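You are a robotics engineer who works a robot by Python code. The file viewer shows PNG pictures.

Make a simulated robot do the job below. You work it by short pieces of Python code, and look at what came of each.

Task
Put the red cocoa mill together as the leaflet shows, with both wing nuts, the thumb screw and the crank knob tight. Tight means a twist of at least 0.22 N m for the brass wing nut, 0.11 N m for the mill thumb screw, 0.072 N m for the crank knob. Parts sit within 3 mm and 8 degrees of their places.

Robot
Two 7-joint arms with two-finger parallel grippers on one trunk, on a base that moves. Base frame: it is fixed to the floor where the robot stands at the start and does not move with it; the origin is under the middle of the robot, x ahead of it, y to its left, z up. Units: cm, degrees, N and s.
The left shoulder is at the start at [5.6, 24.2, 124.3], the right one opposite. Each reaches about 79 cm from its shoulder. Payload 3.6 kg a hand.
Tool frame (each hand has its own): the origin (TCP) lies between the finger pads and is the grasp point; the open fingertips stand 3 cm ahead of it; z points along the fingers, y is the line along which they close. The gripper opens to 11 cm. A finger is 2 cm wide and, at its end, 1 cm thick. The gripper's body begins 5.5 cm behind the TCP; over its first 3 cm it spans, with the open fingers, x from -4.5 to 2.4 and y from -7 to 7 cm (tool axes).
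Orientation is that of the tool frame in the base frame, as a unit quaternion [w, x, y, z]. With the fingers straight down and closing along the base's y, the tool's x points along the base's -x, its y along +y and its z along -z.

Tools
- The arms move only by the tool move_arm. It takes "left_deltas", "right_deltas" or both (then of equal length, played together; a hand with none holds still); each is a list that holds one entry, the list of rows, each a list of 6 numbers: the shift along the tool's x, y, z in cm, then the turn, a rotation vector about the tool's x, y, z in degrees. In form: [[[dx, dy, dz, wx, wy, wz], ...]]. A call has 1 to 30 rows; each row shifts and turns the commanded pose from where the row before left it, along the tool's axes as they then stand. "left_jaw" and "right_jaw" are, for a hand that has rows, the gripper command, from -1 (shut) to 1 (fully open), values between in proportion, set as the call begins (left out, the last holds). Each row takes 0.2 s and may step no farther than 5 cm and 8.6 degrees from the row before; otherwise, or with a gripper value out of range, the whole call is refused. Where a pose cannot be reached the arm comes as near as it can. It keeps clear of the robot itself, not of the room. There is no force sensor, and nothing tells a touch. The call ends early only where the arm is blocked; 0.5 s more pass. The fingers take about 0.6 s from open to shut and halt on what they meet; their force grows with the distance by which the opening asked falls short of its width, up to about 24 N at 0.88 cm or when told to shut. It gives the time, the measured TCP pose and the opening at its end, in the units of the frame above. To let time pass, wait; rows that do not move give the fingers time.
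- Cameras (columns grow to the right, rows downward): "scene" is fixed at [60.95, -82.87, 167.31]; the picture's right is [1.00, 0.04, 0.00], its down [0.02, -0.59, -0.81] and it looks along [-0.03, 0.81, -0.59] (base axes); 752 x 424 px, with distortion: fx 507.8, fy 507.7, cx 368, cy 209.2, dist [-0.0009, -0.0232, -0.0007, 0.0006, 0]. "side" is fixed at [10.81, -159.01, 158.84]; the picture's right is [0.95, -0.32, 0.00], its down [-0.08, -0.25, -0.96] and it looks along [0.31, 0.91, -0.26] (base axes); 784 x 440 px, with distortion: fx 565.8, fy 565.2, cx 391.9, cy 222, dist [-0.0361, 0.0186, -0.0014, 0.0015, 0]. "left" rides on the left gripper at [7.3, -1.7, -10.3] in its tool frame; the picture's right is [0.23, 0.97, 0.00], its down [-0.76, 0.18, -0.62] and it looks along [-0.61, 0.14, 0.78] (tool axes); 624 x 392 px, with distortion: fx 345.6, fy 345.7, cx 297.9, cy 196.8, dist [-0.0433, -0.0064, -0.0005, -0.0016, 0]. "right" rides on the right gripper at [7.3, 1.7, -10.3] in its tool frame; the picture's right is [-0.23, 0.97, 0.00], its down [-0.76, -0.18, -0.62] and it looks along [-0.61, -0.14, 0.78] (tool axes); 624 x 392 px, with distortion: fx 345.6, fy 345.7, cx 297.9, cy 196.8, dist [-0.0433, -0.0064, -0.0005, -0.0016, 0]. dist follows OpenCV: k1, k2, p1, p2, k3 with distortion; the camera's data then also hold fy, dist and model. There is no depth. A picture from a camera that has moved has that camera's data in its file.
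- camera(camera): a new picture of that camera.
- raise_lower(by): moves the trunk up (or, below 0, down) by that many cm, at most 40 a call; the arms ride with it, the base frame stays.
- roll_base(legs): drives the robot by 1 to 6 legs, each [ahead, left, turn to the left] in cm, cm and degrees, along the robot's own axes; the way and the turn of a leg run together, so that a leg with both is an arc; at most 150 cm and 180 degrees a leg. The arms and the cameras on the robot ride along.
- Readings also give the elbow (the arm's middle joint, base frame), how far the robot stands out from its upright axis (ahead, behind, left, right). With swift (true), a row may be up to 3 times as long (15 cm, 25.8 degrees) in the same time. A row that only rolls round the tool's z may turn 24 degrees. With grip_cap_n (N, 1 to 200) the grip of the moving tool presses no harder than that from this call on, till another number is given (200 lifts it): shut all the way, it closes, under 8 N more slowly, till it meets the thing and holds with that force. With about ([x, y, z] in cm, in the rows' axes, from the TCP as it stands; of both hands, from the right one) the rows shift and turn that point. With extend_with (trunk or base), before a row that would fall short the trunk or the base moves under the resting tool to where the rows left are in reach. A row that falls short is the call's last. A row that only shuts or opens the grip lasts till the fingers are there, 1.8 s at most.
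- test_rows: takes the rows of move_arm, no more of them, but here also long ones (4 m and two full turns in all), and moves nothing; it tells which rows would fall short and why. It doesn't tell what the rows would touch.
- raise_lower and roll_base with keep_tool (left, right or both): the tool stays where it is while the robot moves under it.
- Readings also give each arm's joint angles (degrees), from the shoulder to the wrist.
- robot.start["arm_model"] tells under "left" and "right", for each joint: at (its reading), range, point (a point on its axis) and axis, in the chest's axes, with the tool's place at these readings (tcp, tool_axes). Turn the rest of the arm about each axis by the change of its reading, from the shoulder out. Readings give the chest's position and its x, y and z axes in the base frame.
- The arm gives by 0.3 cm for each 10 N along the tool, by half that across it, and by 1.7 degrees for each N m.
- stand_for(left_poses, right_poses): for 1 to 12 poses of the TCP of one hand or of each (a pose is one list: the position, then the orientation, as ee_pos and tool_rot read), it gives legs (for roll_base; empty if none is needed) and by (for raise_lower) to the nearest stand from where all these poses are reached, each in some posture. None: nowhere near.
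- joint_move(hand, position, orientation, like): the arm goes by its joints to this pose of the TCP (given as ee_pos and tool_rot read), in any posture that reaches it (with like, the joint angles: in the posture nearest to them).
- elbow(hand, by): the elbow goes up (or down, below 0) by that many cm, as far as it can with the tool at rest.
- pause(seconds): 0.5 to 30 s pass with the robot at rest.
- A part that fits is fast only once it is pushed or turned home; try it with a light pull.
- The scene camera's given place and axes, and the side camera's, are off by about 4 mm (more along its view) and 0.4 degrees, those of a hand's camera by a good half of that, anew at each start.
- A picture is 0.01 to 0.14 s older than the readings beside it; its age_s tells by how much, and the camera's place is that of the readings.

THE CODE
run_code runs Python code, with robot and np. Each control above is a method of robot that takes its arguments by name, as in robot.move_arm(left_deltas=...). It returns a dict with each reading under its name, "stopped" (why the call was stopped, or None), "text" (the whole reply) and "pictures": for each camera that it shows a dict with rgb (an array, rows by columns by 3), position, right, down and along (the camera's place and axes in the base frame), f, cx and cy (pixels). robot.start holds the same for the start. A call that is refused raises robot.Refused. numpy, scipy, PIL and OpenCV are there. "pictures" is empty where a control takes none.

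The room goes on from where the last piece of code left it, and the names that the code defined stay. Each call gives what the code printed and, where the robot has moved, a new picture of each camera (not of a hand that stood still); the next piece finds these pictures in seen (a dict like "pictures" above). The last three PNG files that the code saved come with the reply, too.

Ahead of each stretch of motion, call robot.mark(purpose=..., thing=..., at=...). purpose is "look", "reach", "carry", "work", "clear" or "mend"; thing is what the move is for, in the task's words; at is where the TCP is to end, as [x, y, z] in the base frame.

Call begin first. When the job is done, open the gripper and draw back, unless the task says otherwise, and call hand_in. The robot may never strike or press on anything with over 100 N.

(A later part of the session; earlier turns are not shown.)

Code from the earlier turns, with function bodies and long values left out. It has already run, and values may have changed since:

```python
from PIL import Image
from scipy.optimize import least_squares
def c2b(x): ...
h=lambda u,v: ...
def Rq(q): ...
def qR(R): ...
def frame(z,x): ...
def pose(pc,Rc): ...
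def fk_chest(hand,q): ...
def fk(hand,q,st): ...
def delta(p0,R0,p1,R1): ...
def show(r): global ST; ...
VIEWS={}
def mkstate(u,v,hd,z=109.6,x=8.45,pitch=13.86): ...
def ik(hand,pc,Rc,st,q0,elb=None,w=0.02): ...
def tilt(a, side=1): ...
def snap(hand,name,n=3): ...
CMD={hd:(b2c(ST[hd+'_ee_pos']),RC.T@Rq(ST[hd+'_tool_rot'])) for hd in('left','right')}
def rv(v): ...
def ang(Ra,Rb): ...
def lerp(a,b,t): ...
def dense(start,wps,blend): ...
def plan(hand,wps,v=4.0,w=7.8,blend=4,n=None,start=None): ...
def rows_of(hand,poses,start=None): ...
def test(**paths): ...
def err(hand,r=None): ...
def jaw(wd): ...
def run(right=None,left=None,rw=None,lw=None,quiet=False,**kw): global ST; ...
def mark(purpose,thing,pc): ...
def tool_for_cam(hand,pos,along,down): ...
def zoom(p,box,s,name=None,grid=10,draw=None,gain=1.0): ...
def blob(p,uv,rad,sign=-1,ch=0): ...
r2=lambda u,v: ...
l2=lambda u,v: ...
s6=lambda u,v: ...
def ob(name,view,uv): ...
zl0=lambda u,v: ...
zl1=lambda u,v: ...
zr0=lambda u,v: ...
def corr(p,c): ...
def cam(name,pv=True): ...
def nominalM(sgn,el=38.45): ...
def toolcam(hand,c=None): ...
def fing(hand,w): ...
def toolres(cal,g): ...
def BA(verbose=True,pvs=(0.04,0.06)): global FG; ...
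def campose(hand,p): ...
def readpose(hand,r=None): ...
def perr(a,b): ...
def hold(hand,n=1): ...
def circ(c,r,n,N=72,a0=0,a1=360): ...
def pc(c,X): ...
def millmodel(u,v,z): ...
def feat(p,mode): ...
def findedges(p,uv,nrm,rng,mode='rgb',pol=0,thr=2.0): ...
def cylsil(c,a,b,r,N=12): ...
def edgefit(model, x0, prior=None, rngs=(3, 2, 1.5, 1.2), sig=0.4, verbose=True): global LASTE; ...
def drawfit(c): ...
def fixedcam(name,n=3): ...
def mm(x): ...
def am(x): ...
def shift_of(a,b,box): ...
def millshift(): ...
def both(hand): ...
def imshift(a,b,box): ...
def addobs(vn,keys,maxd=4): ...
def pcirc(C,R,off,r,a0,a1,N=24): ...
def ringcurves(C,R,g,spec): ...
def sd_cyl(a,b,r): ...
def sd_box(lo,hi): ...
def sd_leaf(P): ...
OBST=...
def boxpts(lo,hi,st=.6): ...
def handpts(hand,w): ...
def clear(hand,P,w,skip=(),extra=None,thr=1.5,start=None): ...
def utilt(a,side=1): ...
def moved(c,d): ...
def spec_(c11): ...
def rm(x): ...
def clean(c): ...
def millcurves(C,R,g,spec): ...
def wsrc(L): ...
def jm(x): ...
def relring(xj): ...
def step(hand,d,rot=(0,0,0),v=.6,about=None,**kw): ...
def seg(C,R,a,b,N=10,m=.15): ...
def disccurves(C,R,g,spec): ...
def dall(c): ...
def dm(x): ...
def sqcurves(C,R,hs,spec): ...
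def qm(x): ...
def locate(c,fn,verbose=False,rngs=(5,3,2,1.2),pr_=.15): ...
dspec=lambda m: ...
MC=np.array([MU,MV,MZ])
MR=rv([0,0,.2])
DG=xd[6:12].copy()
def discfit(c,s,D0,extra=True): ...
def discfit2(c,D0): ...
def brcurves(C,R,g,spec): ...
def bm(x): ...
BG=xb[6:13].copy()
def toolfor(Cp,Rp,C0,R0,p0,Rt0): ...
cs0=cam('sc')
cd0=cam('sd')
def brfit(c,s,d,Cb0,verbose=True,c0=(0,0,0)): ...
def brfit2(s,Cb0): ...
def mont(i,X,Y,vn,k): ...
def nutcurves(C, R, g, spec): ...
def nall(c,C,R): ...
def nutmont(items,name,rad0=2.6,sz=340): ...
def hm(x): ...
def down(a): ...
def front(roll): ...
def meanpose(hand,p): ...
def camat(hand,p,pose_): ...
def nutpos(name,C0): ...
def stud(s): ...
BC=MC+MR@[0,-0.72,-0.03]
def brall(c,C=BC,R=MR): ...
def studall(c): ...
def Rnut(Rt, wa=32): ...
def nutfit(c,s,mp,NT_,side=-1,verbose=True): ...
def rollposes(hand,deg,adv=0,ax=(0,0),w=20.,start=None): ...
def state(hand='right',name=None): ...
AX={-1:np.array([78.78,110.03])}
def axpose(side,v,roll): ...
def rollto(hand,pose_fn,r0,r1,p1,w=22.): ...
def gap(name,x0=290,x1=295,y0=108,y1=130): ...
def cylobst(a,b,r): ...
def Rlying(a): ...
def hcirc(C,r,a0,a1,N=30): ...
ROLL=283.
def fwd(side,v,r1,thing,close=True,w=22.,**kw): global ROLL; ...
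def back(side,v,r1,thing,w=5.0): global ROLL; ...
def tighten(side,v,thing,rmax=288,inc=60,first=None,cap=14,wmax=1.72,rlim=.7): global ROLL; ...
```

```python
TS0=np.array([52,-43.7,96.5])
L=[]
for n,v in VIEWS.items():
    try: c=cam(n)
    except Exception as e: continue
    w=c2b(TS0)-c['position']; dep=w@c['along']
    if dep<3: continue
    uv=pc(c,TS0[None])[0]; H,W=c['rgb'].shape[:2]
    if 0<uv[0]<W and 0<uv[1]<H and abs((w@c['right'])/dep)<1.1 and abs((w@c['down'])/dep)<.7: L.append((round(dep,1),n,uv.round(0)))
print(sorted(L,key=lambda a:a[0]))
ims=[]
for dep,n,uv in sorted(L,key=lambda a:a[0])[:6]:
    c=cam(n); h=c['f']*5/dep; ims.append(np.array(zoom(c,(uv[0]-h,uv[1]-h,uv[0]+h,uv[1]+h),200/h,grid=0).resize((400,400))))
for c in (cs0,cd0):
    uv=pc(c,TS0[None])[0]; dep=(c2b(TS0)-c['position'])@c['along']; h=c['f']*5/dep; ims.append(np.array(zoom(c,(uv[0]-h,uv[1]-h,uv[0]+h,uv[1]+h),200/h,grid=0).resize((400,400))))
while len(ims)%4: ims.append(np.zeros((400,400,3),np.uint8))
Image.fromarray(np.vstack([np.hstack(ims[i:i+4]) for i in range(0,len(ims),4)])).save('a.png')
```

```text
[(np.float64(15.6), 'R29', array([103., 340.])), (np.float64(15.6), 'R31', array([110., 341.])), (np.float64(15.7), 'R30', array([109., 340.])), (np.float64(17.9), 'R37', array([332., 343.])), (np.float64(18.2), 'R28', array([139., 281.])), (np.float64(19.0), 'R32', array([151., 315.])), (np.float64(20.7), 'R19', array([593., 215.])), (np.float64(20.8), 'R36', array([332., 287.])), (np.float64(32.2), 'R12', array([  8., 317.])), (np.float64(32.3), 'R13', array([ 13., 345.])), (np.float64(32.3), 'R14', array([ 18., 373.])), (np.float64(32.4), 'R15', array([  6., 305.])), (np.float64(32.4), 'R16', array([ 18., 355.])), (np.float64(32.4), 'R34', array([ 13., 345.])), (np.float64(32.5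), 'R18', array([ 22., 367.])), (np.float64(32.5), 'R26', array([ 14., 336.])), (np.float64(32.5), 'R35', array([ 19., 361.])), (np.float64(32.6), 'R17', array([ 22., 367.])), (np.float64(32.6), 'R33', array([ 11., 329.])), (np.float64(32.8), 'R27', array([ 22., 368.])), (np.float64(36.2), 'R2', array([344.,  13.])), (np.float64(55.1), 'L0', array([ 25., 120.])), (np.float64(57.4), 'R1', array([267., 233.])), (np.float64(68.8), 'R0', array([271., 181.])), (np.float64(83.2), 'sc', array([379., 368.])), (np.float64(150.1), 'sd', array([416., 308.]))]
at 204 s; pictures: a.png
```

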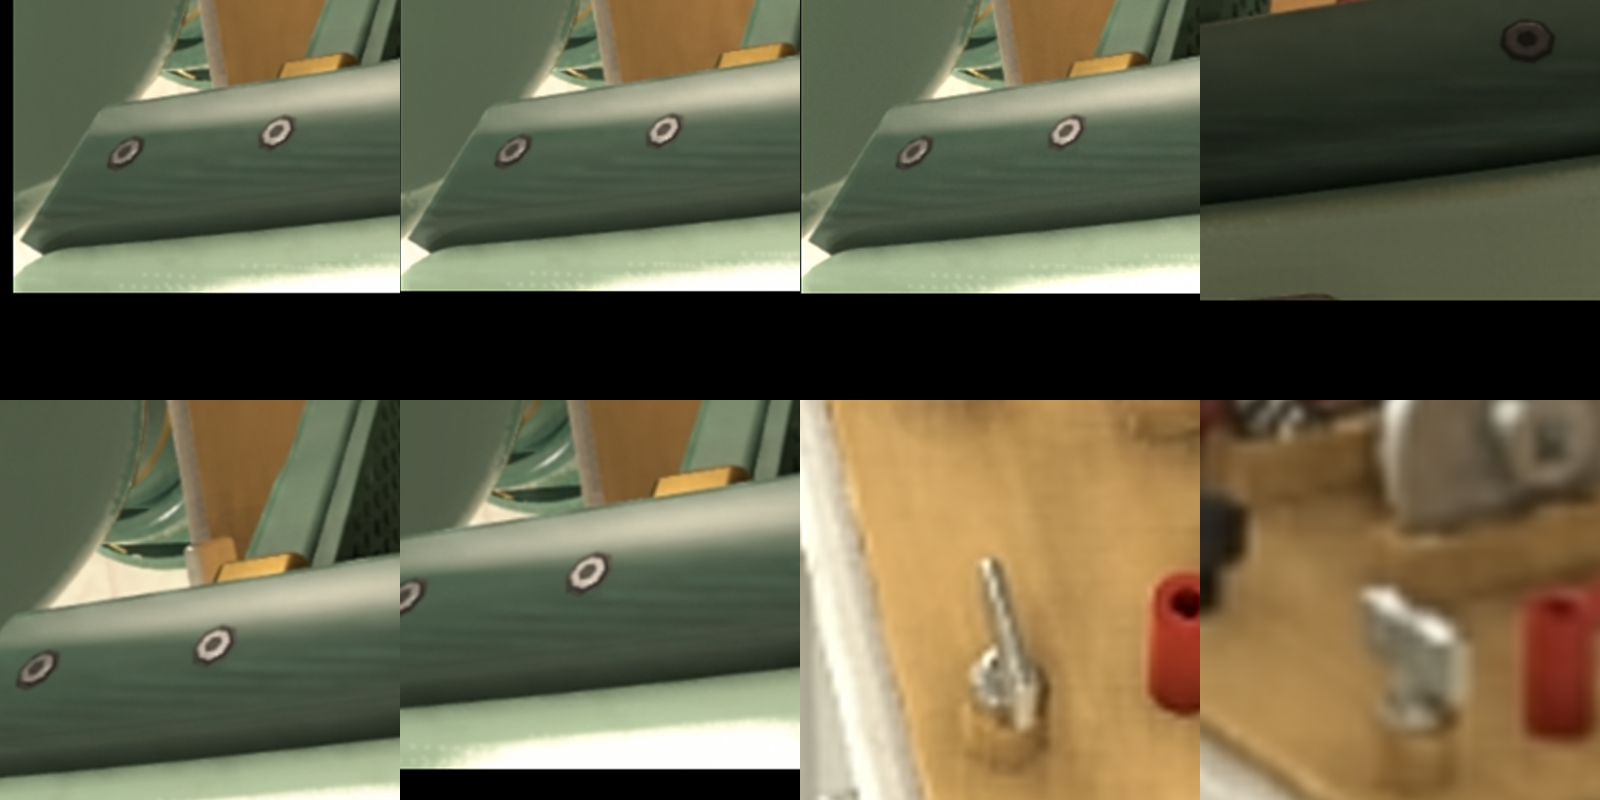

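```python
ims=[]
for n in ('R19','R2','L0','R1','R0','sc','sd','R12'):
    c=cam(n); uv=pc(c,TS0[None])[0]; dep=(c2b(TS0)-c['position'])@c['along']; h=c['f']*5/dep; ims.append(np.array(zoom(c,(uv[0]-h,uv[1]-h,uv[0]+h,uv[1]+h),200/h,grid=10 if h<45 else 20).resize((400,400))))
Image.fromarray(np.vstack([np.hstack(ims[i:i+4]) for i in range(0,len(ims),4)])).save('a.png')
Image.fromarray(np.clip(VIEWS['L3']['rgb'],0,255).astype(np.uint8)).resize((1560,980),Image.BICUBIC).save('b.png')
```

```text
at 204 s; pictures: a.png, b.png
```

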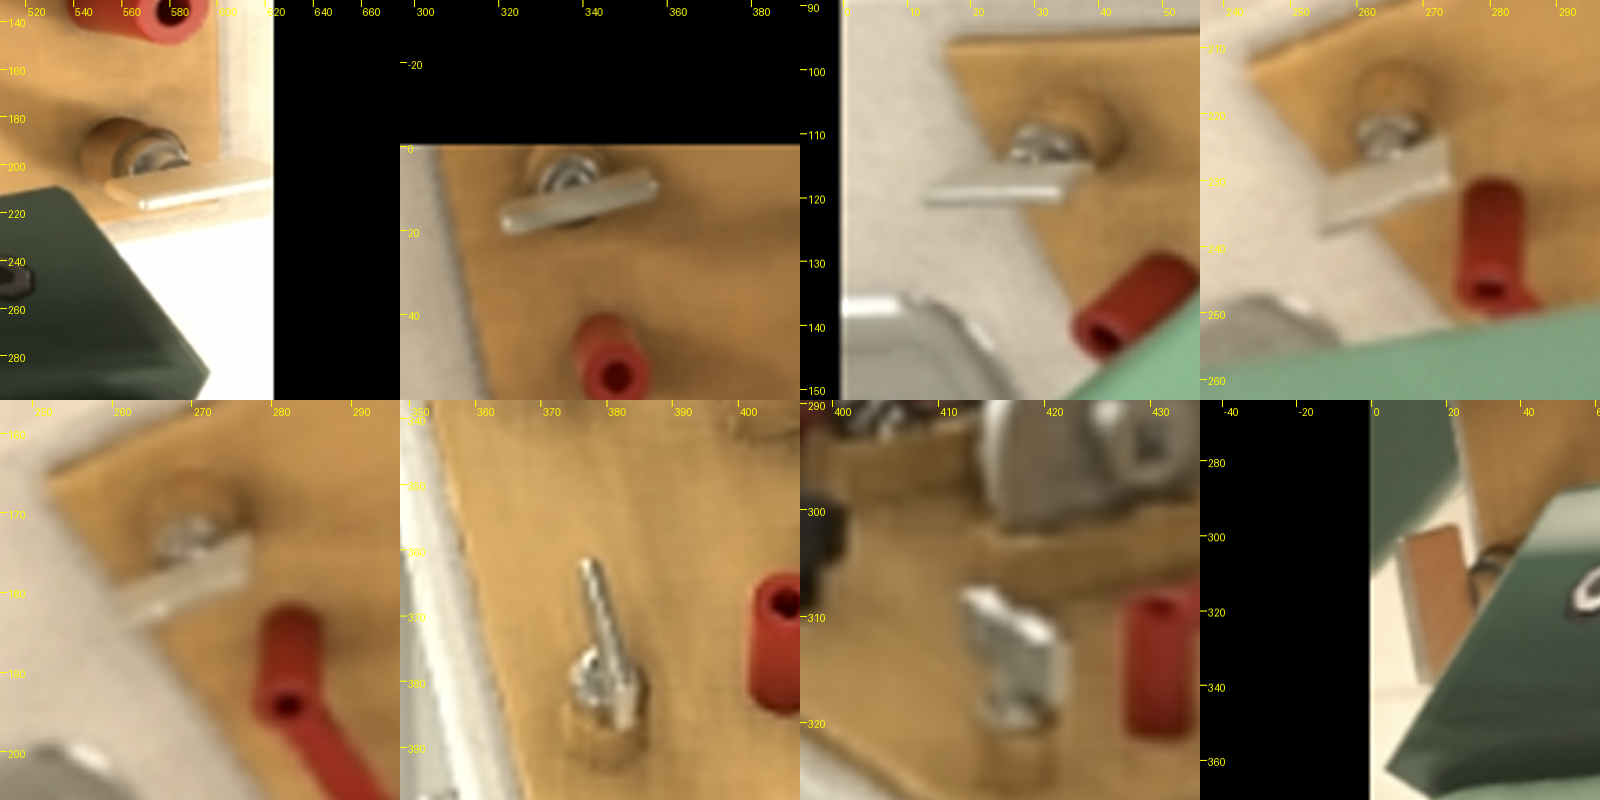

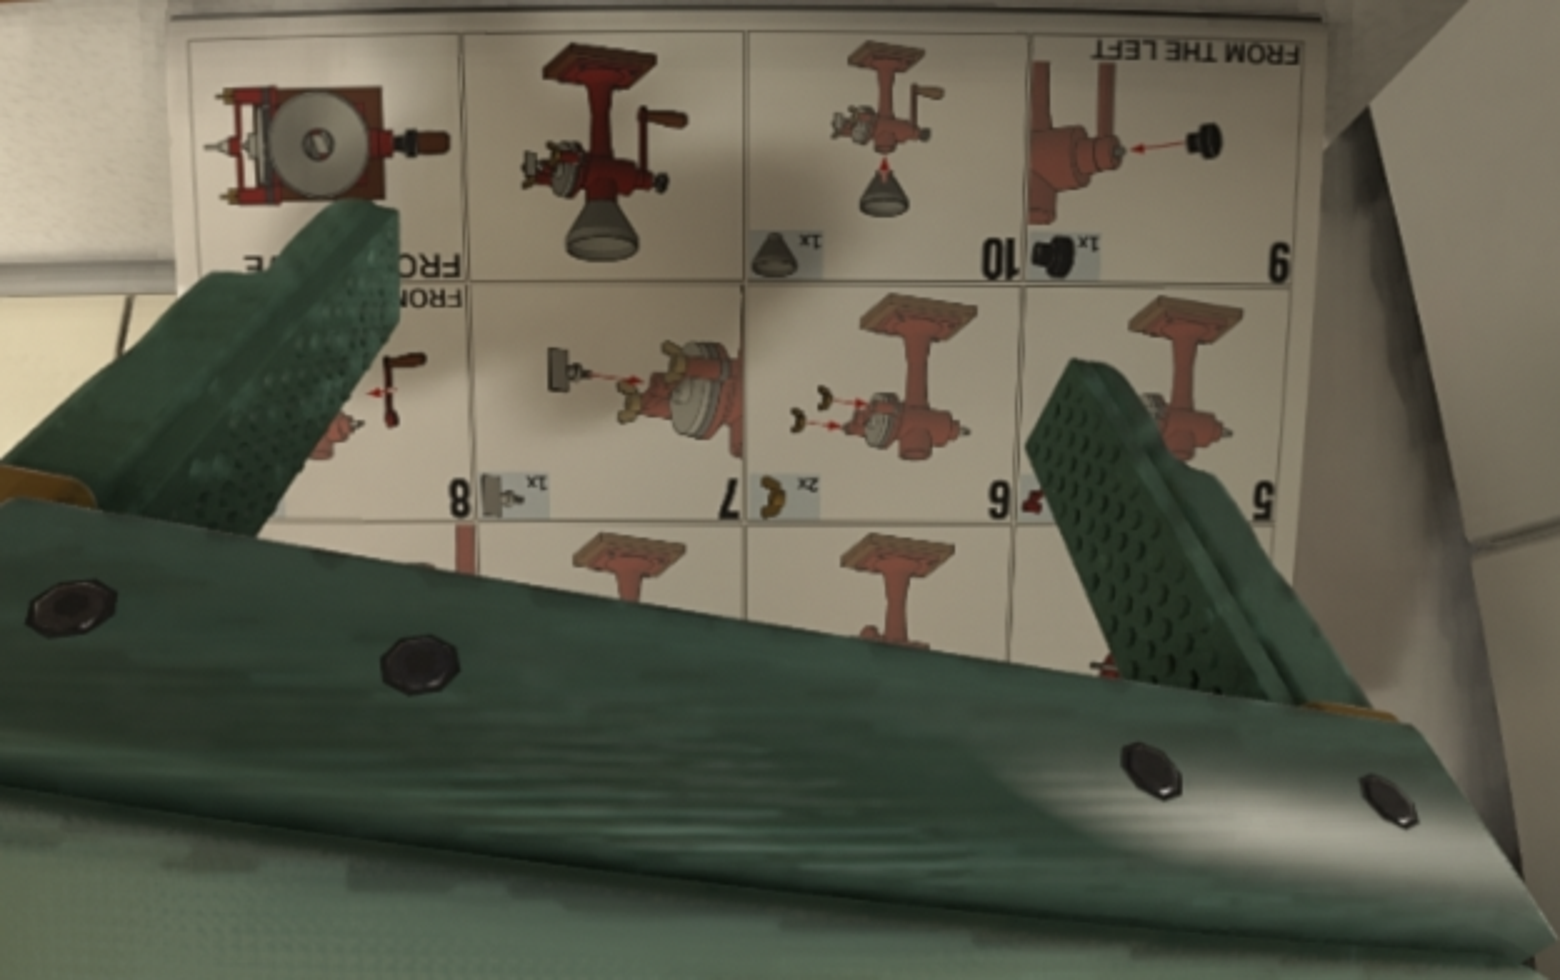

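```python
Va={n:cam(n) for n in('R19','R2','L0','R1','R0','sc','sd','R12')}
def tri2(obs):
    def f(X): return np.concatenate([(pc(Va[n],X[None])[0]-uv)*((c2b(X)-Va[n]['position'])@Va[n]['along'])/Va[n]['f'] for n,uv in obs])
    s_=least_squares(f,TS0); return s_.x,s_.fun.round(2)
print(tri2([('R19',(568.8,217.1)),('R2',(356.9,9.7)),('L0',(34.6,118.9)),('sc',(377,362)),('sd',(413,308.5))]))
print(tri2([('R2',(321.8,18.8)),('L0',(13.5,119.7)),('sc',(383,380.5)),('sd',(420.5,312))]))
print(tri2([('R19',(554.6,207.6)),('L0',(39.2,115.5)),('R1',(273.2,223.5))]))
```

```text
(array([ 52.03, -42.32,  96.07]), array([-0.15, -0.05, -0.04, -0.08, -0.1 ,  0.05,  0.05,  0.07, -0.02, -0.1 ]))
(array([ 52.05, -45.98,  96.22]), array([ 0.13, -0.08, -0.09,  0.11, -0.07, -0.02,  0.11,  0.11]))
(array([ 52.15, -42.52,  94.51]), array([ 0.03, -0.03, -0.1 ,  0.03,  0.1 , -0.1 ]))
at 204 s; pictures: none, as the robot has not moved
```

```python
TG=np.array([1.9,.25,1.75,.9,.8]) # half length, half thickness, plate height, collar r, collar top below plate
def tsall(c,C,R,g=None):
    # origin: centre of plate's top edge; y axis toward the tip; x along plate
    L_,t,h,rc,dc=(TG if g is None else g)[:5]; o=[]
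    for f in(1,-1):
        o.append(np.array(C)+np.array([[L_,0,f*t],[L_,h,f*t],[-L_,h,f*t],[-L_,0,f*t],[L_,0,f*t]])@R.T)
    for s_ in(1,-1): o.append(np.array(C)+np.array([[s_*L_,0,t],[s_*L_,0,-t]])@R.T)
    o.append(pcirc(C,R,(0,h+dc,0),rc,0,360))
    return [(pc(c,X),(0,255,255),'line') for X in o]
TC=np.array([52.05,-44.15,96.2]); TR=Rlying(90)
ims=[]
for n in ('R19','R2','L0','R1','R0','sc','sd','R12'):
    c=Va[n]; uv=pc(c,(TC-[0,0,1.5])[None])[0]; dep=(c2b(TS0)-c['position'])@c['along']; h=c['f']*3.5/dep; ims.append(np.array(zoom(c,(uv[0]-h,uv[1]-h,uv[0]+h,uv[1]+h),200/h,grid=0,draw=tsall(c,TC,TR)).resize((400,400))))
Image.fromarray(np.vstack([np.hstack(ims[i:i+4]) for i in range(0,len(ims),4)])).save('a.png')
A=CMD['right']
for a in (90,-90):
    Rg=down(a); Gt=np.array([52.05,-44.15,97.6]); B=(Gt,Rg)
    wps=[(A[0]+[0,-5,0],A[1]),(np.array([70,-44,110.]),lerp(A,B,.45)[1]),(Gt+[0,0,6],Rg),B]
    P=plan('right',wps,blend=5); test(right=P[:30]); clear('right',P[3:],3,thr=3,start=P[2])
```

```text
{'right': 16} every row is in reach
clear {('finger', 'thumb'): (0.55, 12.5), ('finger', 'board'): (2.75, 12.5)}
{'right': 27} every row is in reach
clear {('finger', 'thumb'): (0.55, 23.5), ('finger', 'board'): (2.75, 23.5)}
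at 204 s; pictures: scene, side, a.png
```

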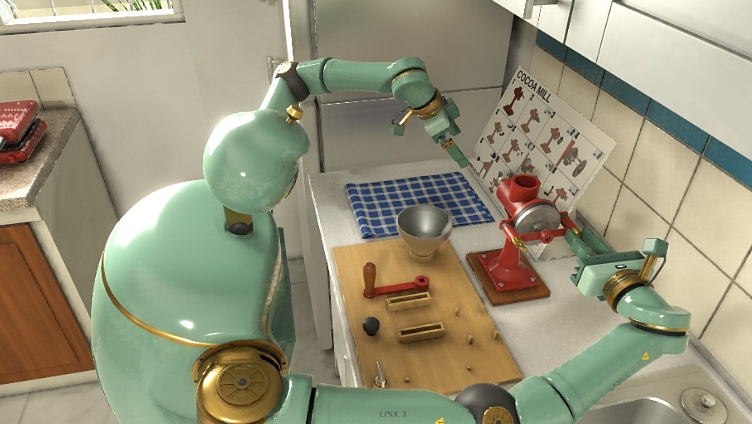

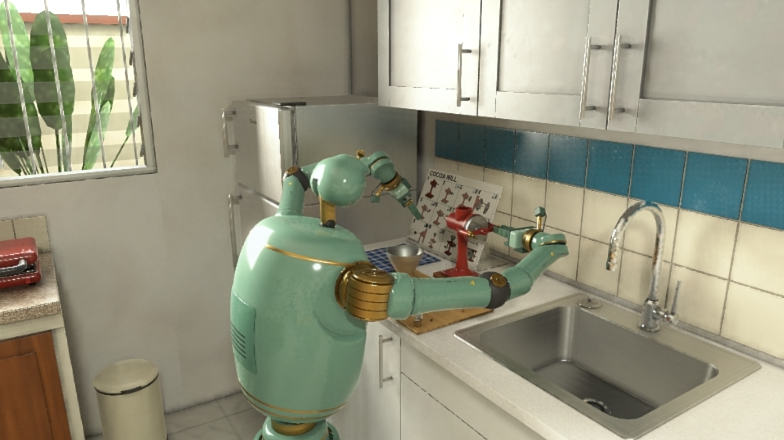

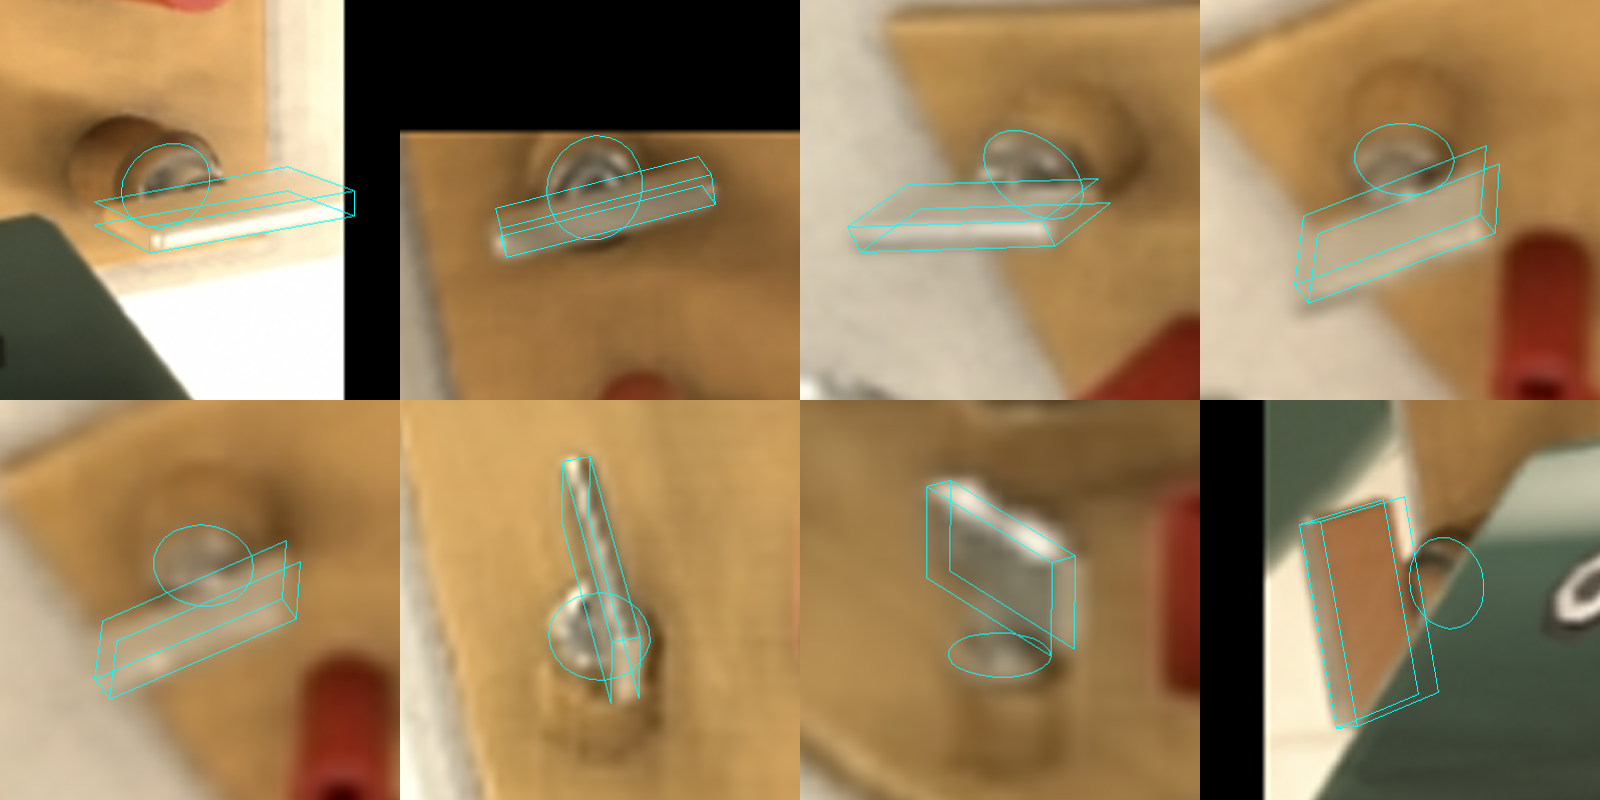

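```python
OBST['n2on']=cylobst([89.98,-32.64,110.05],[89.98,-34.66,110.05],2.05)
Rg=down(90); Gt=np.array([52.05,-44.15,97.75]); B=(Gt+[0,0,2.6],Rg)
wps=[(A[0]+[0,-5.5,0],A[1]),(np.array([70,-44,110.]),lerp(A,B,.45)[1]),(Gt+[0,0,7],Rg),B]
P=plan('right',wps,blend=5); test(right=P); clear('right',P[1:],3.4,thr=3,start=P[0])
mark('reach','thumb screw',Gt)
r=run(right=hold('right',1)+P,rw=3.4,grip_cap_n=200); state('right','R76')
mp=meanpose('right',VIEWS['R76']); c=camat('right',VIEWS['R76'],mp)
zoom(c,(230,60,370,210),6,'a.png',draw=tsall(c,TC,TR))
s=fixedcam('sc'); zoom(s,(480,190,600,270),10,'b.png')
```

```text
{'right': 16} every row is in reach
clear {('finger', 'stud2'): (2.76, 0.0), ('finger', 'n2on'): (1.54, 0.0), ('finger', 'thumb'): (0.75, 14.0)}
right t 208.1 tcp [ 52.36 -43.89 100.23] err [ 0.31  0.26 -0.12] [0.   0.   0.01] w 3.37 q [121.3, 38.4, -81.9, 140.8, -102.8, 111.1, -22.8] elb [ 56.11 -72.59 117.58]
tool err xyz [0.22 0.2  0.13] rot [-0.04 -0.05  0.02] uvz [ 0.2   0.22 -0.13] w 3.37 v -43.93 j7 -22.8 elb [ 56.1 -72.6 117.6] t 208.1
at 208 s; pictures: scene, right, side, a.png, b.png
```

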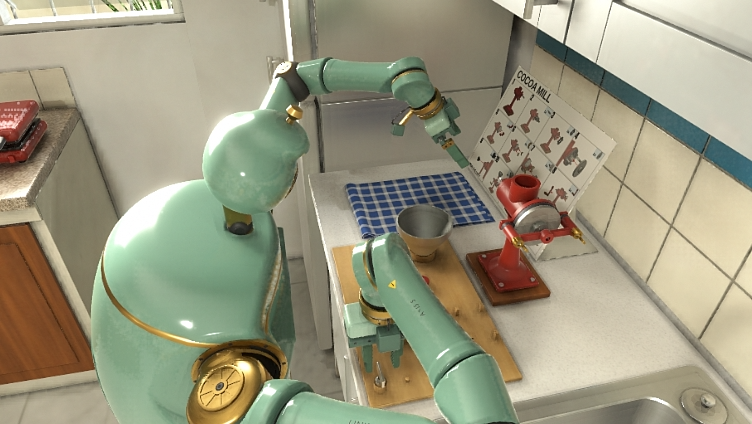

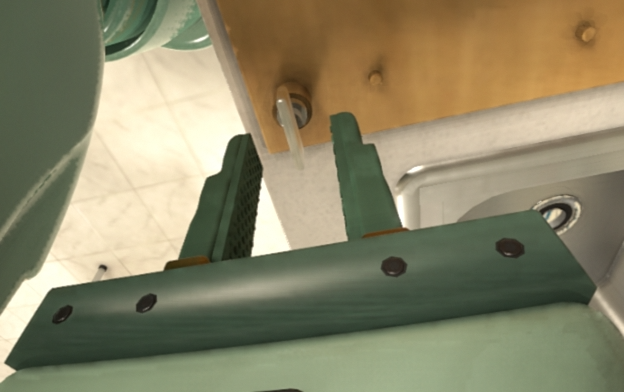

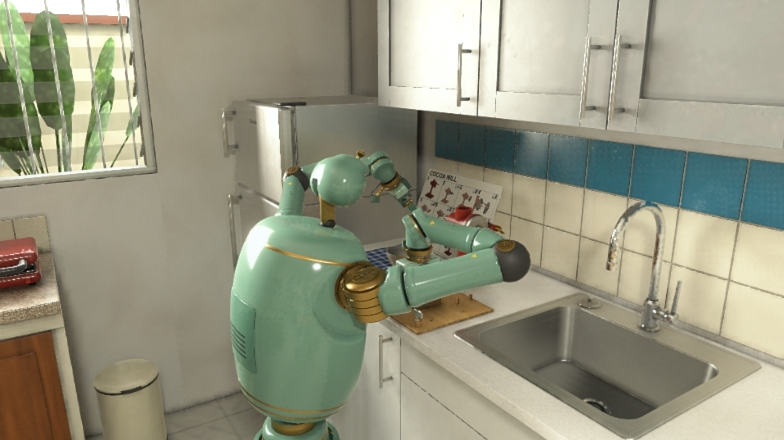

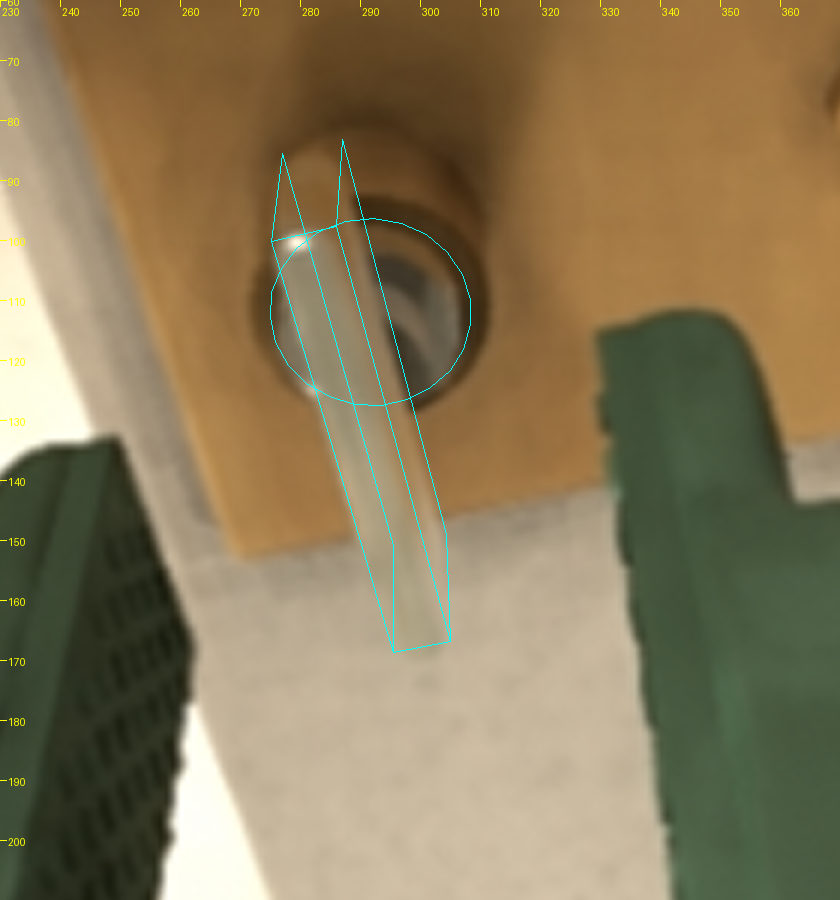

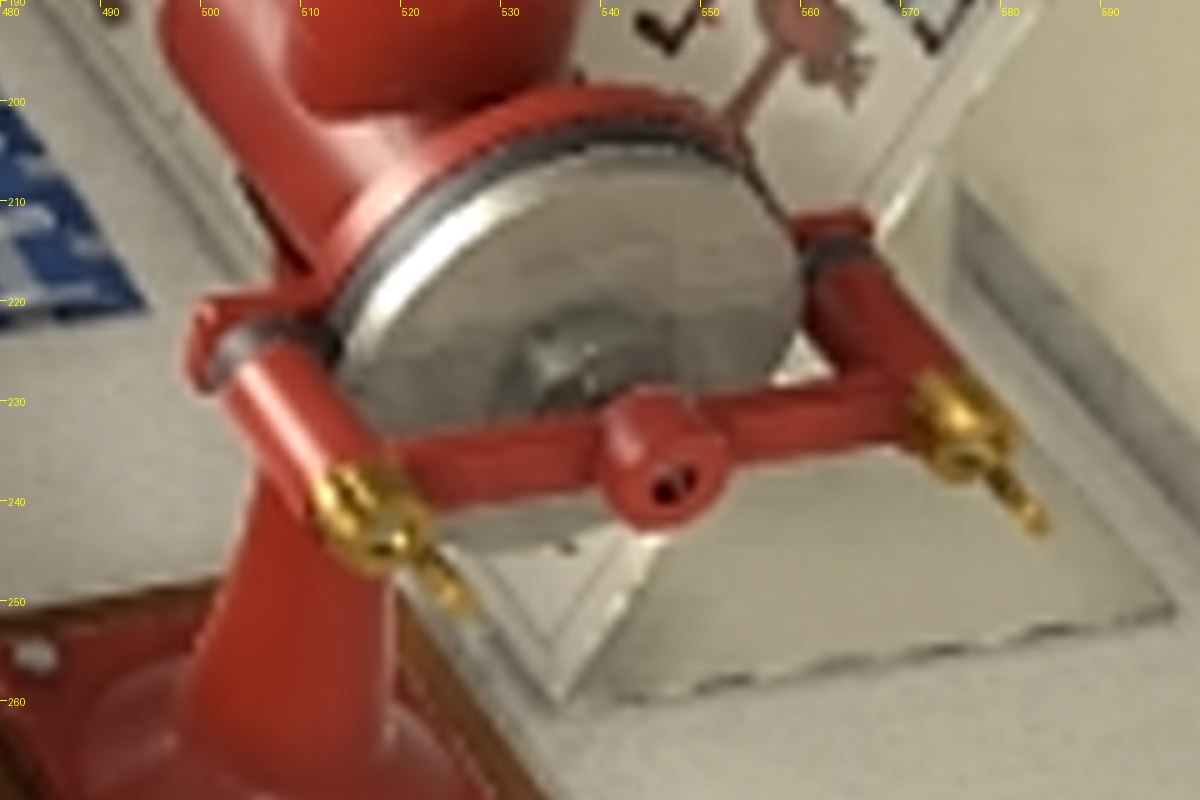

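```python
G=np.array([52.03-.17,-44.17-.17,97.8])
mark('reach','thumb screw',G)
r=run(right=plan('right',[(G+[0,0,1.5],Rg),(G,Rg)],v=1.1,blend=.7),quiet=True); state('right','R77')
mp=meanpose('right',VIEWS['R77']); c=camat('right',VIEWS['R77'],mp); print(mp[0])
zoom(c,(230,60,370,230),5,'a.png',draw=tsall(c,TC,TR))
```

```text
tool err xyz [0.15 0.05 0.05] rot [ 0.02  0.03 -0.02] uvz [ 0.05  0.15 -0.05] w 3.37 v -44.19 j7 -20.5 elb [ 56.7 -72.8 115.9] t 209.5
[ 51.91 -44.19  97.75]
at 209 s; pictures: scene, right, side, a.png
```

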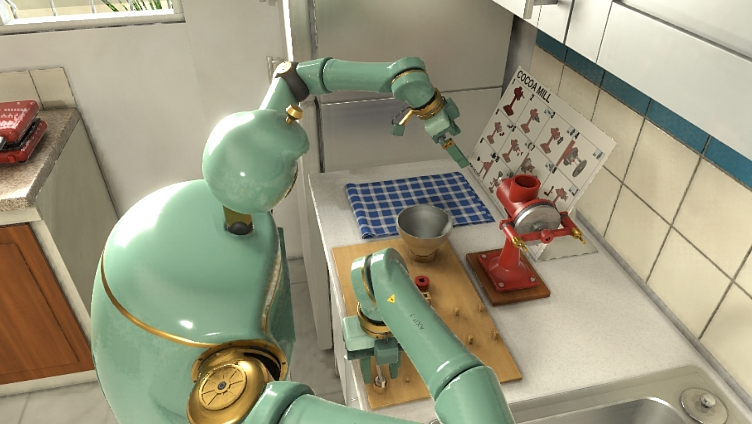

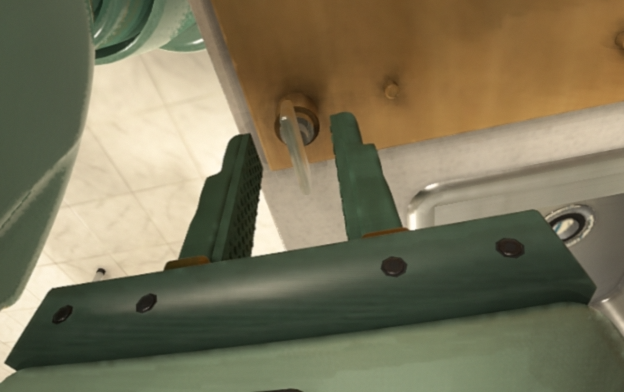

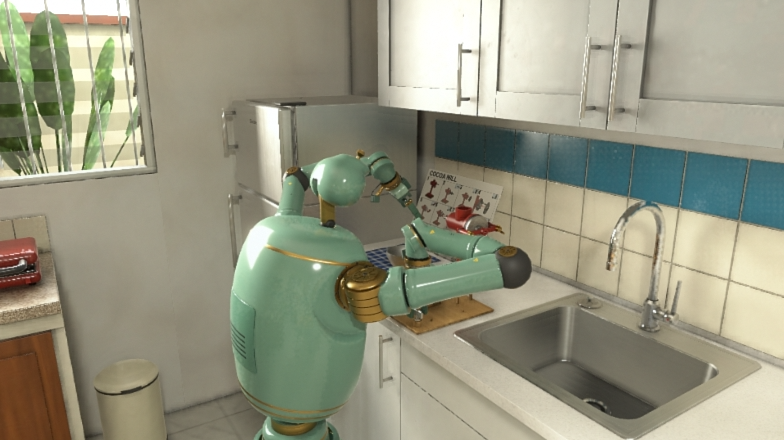

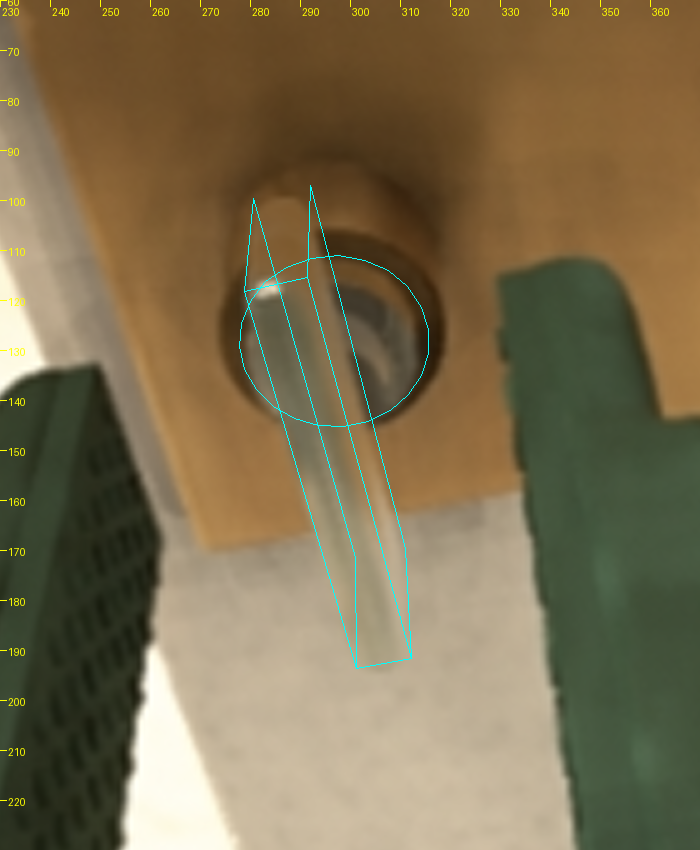

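```python
r=run(right=[(G+[.08,0,0],Rg)]+[(G+[.08,0,0],Rg)],rw=0,quiet=True); state('right','R78')
mp=meanpose('right',VIEWS['R78']); c=camat('right',VIEWS['R78'],mp); print(mp[0])
zoom(c,(230,60,370,230),5,'a.png',draw=tsall(c,TC,TR))
OBST.pop('thumb',None)
AX[0]=np.array([84.38,110.02])
A=CMD['right']; Tt=np.array([AX[0][0],-40.1,AX[0][1]]); B=(Tt,front(-60))
wps=[(A[0]+[0,0,7],A[1]),(np.array([70,-45,110.]),lerp(A,(Tt,front(-25)),.6)[1]),(Tt+[0,-4,0],front(-55)),B]
P=plan('right',wps,blend=4); print(len(P)); test(right=P)
tspts=np.array([[0,0,z_] for z_ in(4,5,5.9)]+[[x_,0,3.3] for x_ in(-1.9,1.9)])
clear('right',P,.5,extra=tspts,thr=2.5,skip=('board','counter')); print([np.round(p[0],2).tolist() for p in P[:4]])
```

```text
tool err xyz [0.18 0.01 0.05] rot [ 0.07  0.04 -0.03] uvz [ 0.01  0.18 -0.05] w 0.43 v -44.16 j7 -20.7 elb [ 56.7 -72.8 115.9] t 210.2
[ 51.95 -44.16  97.75]
18
{'right': 18} every row is in reach
clear {('held', 'bboss'): (0.73, 17.5), ('held', 'bar'): (1.53, 17.5), ('held', 'augsq'): (2.2, 17.5)}
[[51.94, -44.34, 99.36], [52.05, -44.34, 102.49], [54.07, -44.42, 105.28], [56.54, -44.51, 106.13]]
at 210 s; pictures: scene, right, side, a.png
```

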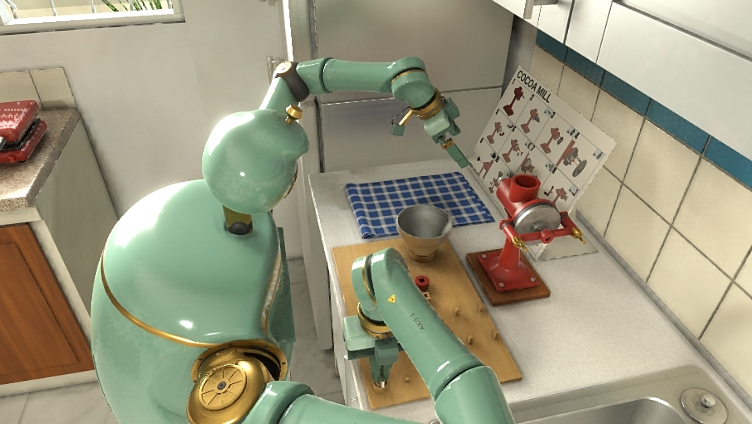

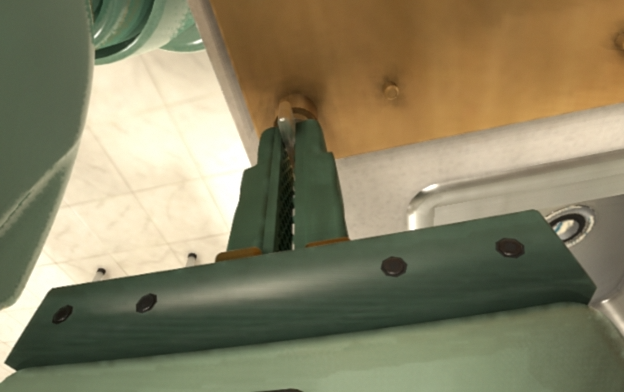

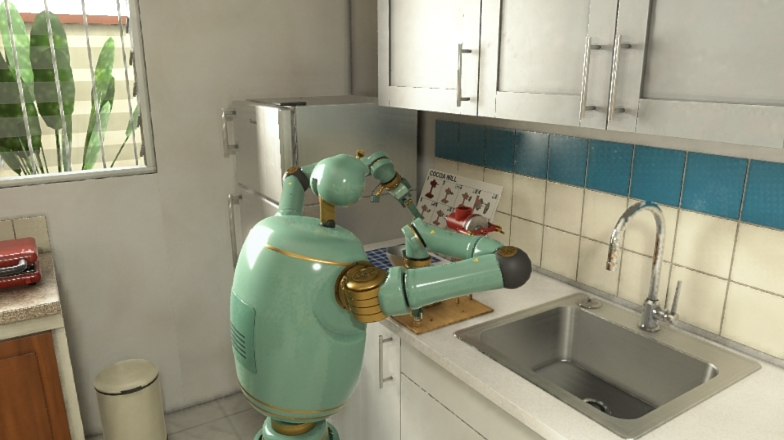

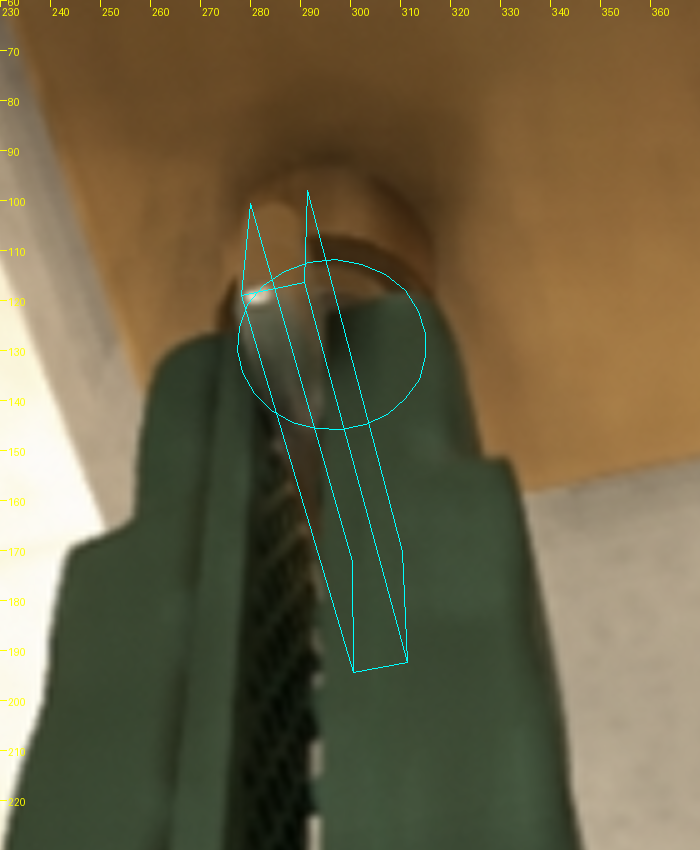

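```python
P0=[(A[0]+[0,0,.6],A[1])]
P=P0+plan('right',[(A[0]+[0,0,7.5],A[1])]+wps[1:],blend=3.5,start=P0[0])
mark('carry','thumb screw',Tt)
r=run(right=P); state('right','R79'); ROLL=-60.
mp=meanpose('right',VIEWS['R79']); c=camat('right',VIEWS['R79'],mp); s=fixedcam('sc'); d=fixedcam('sd')
def Rts(Rt): return np.c_[Rt[:,0],Rt[:,2],np.cross(Rt[:,0],Rt[:,2])]
Ct=mp[0]+mp[1]@[0,0,1.55]
zoom(c,(230,50,370,170),7,'a.png',draw=brall(c))
ms=moved(s,[.02,.09,-.1])
zoom(s,(520,215,590,275),14,'b.png',draw=brall(ms)+tsall(ms,Ct,Rts(mp[1])))
zoom(d,(455,210,515,255),16,'c.png')
```

```text
right t 214.5 tcp [ 84.52 -39.86 110.18] err [0.14 0.24 0.16] [ 0.05 -0.27  0.11] w 0.43 q [84.2, 28.6, -47.9, 66.9, -62.1, 78.4, -149.7] elb [ 58.77 -68.53 101.39]
tool err xyz [-0.01  0.27  0.31] rot [ 0.09  0.17 -0.24] uvz [0.14 0.31 0.23] w 0.43 v -39.79 j7 -149.7 elb [ 58.8 -68.5 101.4] t 214.5
at 214 s; pictures: scene, right, side, a.png, b.png, c.png
```

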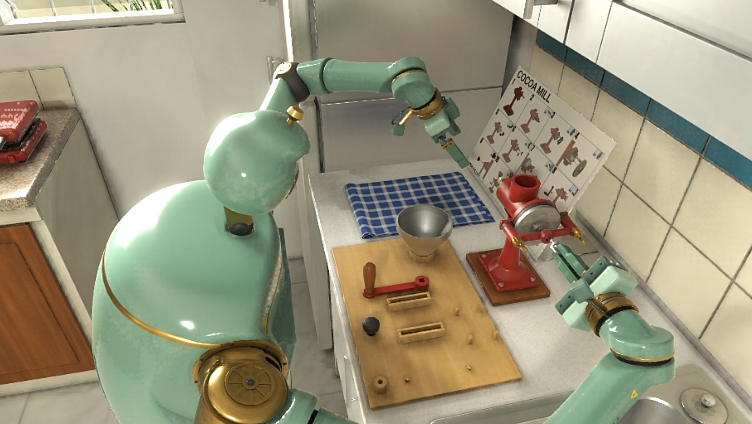

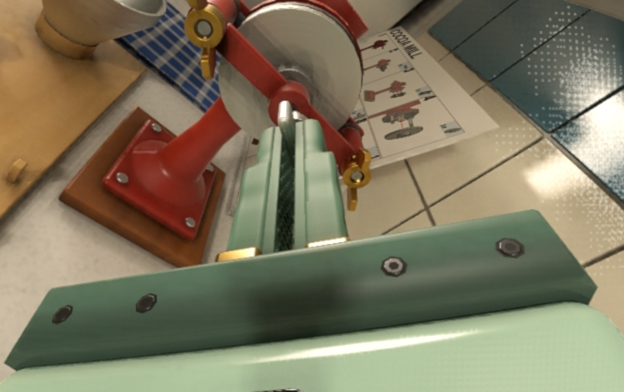

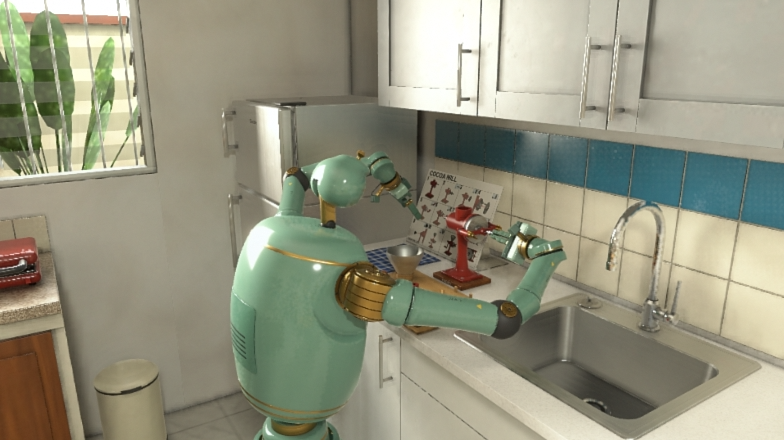

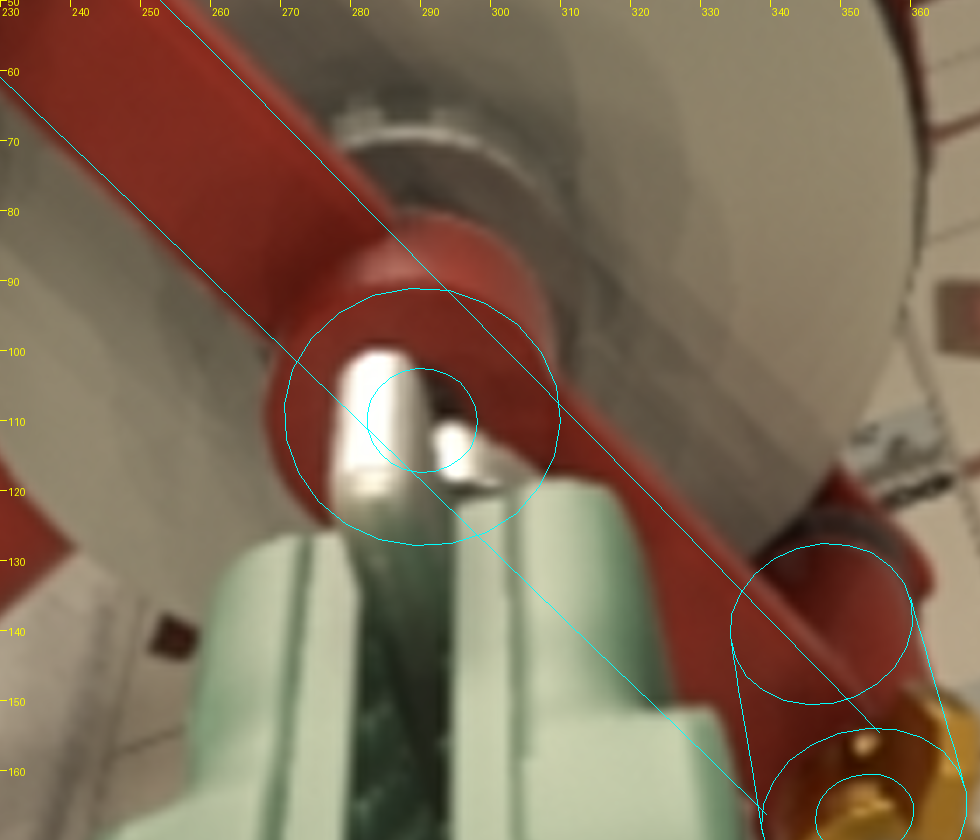

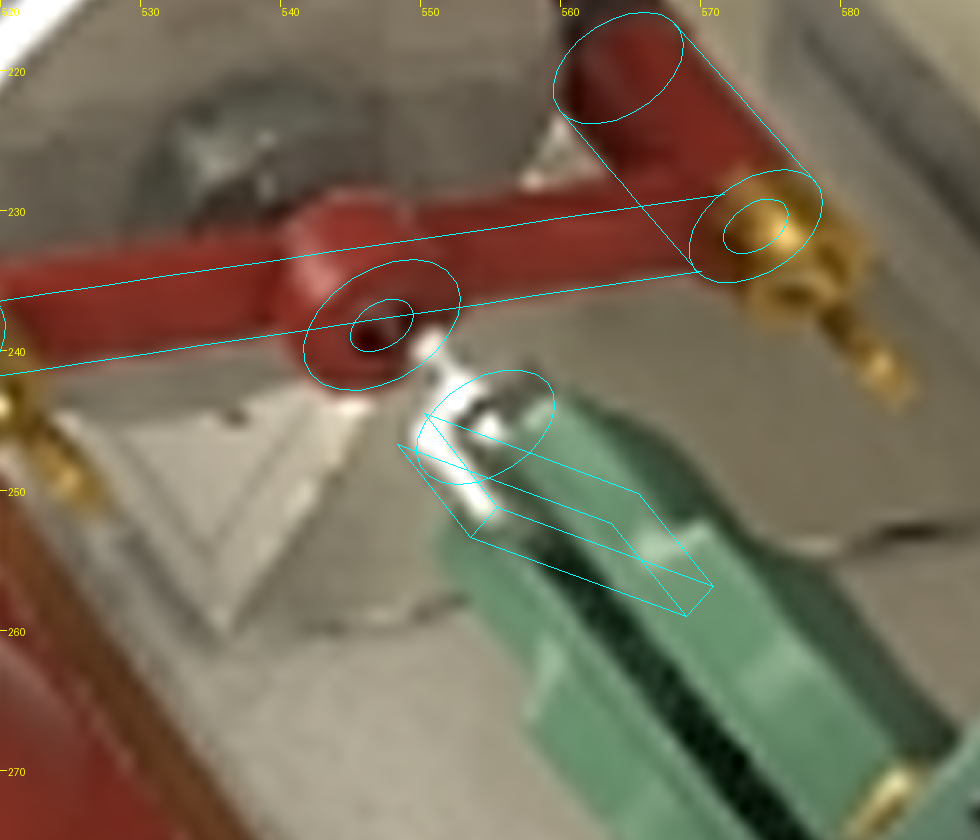

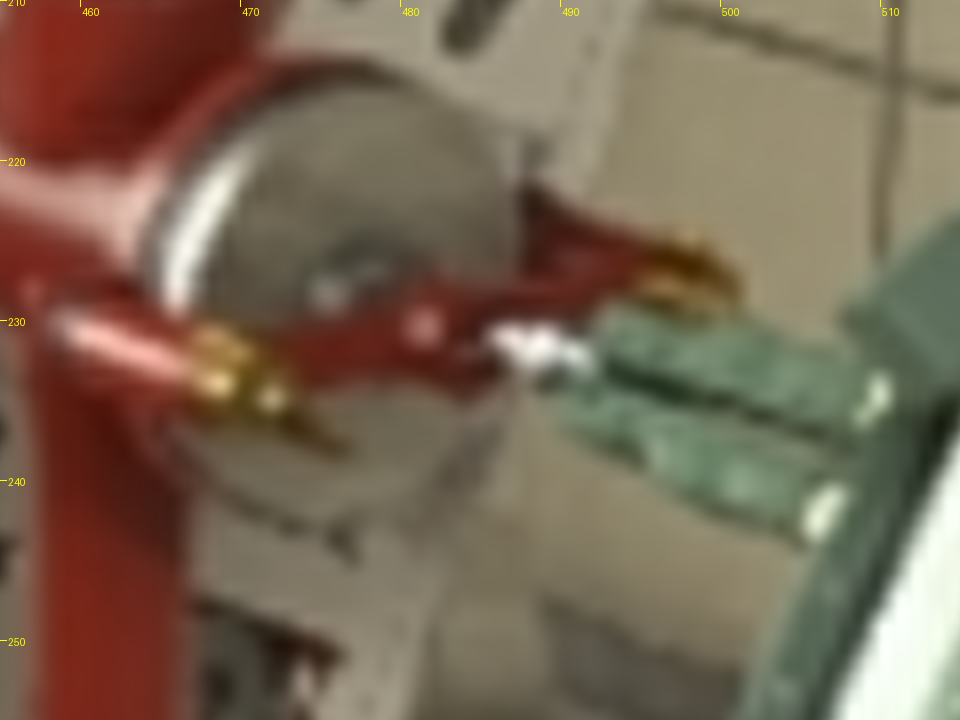

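```python
def bossfit(c,verbose=True):
    cc={'mode':'c'}; rr={'mode':'r'}
    def f(x):
        m=moved(c,x)
        L=brcurves(BC,MR,BG,[(m,'b',130,175,rr),(m,'b',215,255,cc),(m,'bar^',1.8,4.4,cc),(m,'barv',-4.2,-1.8,cc),(m,'f+',40,100,cc),(m,'l+',.3,2.,dict(mode='c',sides=(0,)))])
        L+=disccurves(MC+[0,-2.58,0],MR,DG,[(m,'out',30,130),(m,'out',200,260)])
        return L
    return edgefit(f,[0,0,0],[.15]*3,rngs=(4,3,2,1.5,1.2),verbose=verbose)
x=bossfit(c)
m=moved(c,x); pa=mp[0]+x
def axdraw(c,p,R,zs,r): return [(pc(c,pcirc(p,Rts(R),(0,z_,0),r,0,360)),(255,0,255),'line') for z_ in zs]
zoom(c,(180,0,400,200),5,'a.png',draw=drawfit(c))
zoom(c,(262,80,322,135),15,'b.png',draw=brall(m)+axdraw(m,pa,mp[1],(5.8,),.375)+axdraw(m,pa,mp[1],(4.1,),.85))
zoom(s,(535,225,570,260),26,'c.png',draw=brall(ms)+axdraw(ms,pa,mp[1],(5.8,),.375)+axdraw(ms,pa,mp[1],(4.1,),.85),gain=.85)
Bo=BC+MR@[0,-4.18,0]; print('boss in tool',mp[1].T@(Bo-pa),'axis-boss uvz',pa+mp[1]@[0,0,5.8]-Bo)
```

```text
fit [0.19, 0.253, -0.018] 
 +- [0.01, 0.033, 0.011] 
 res [(19, 0.03, 0.39), (24, 0.04, 0.11), None, (13, 0.02, 0.18), (21, 0.14, 0.56), None, (24, 0.13, 0.63), (22, 0.04, 0.42)]
boss in tool [ 0.2  -0.3   6.09] axis-boss uvz [ 0.33 -0.29  0.16]
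at 214 s; pictures: a.png, b.png, c.png
```

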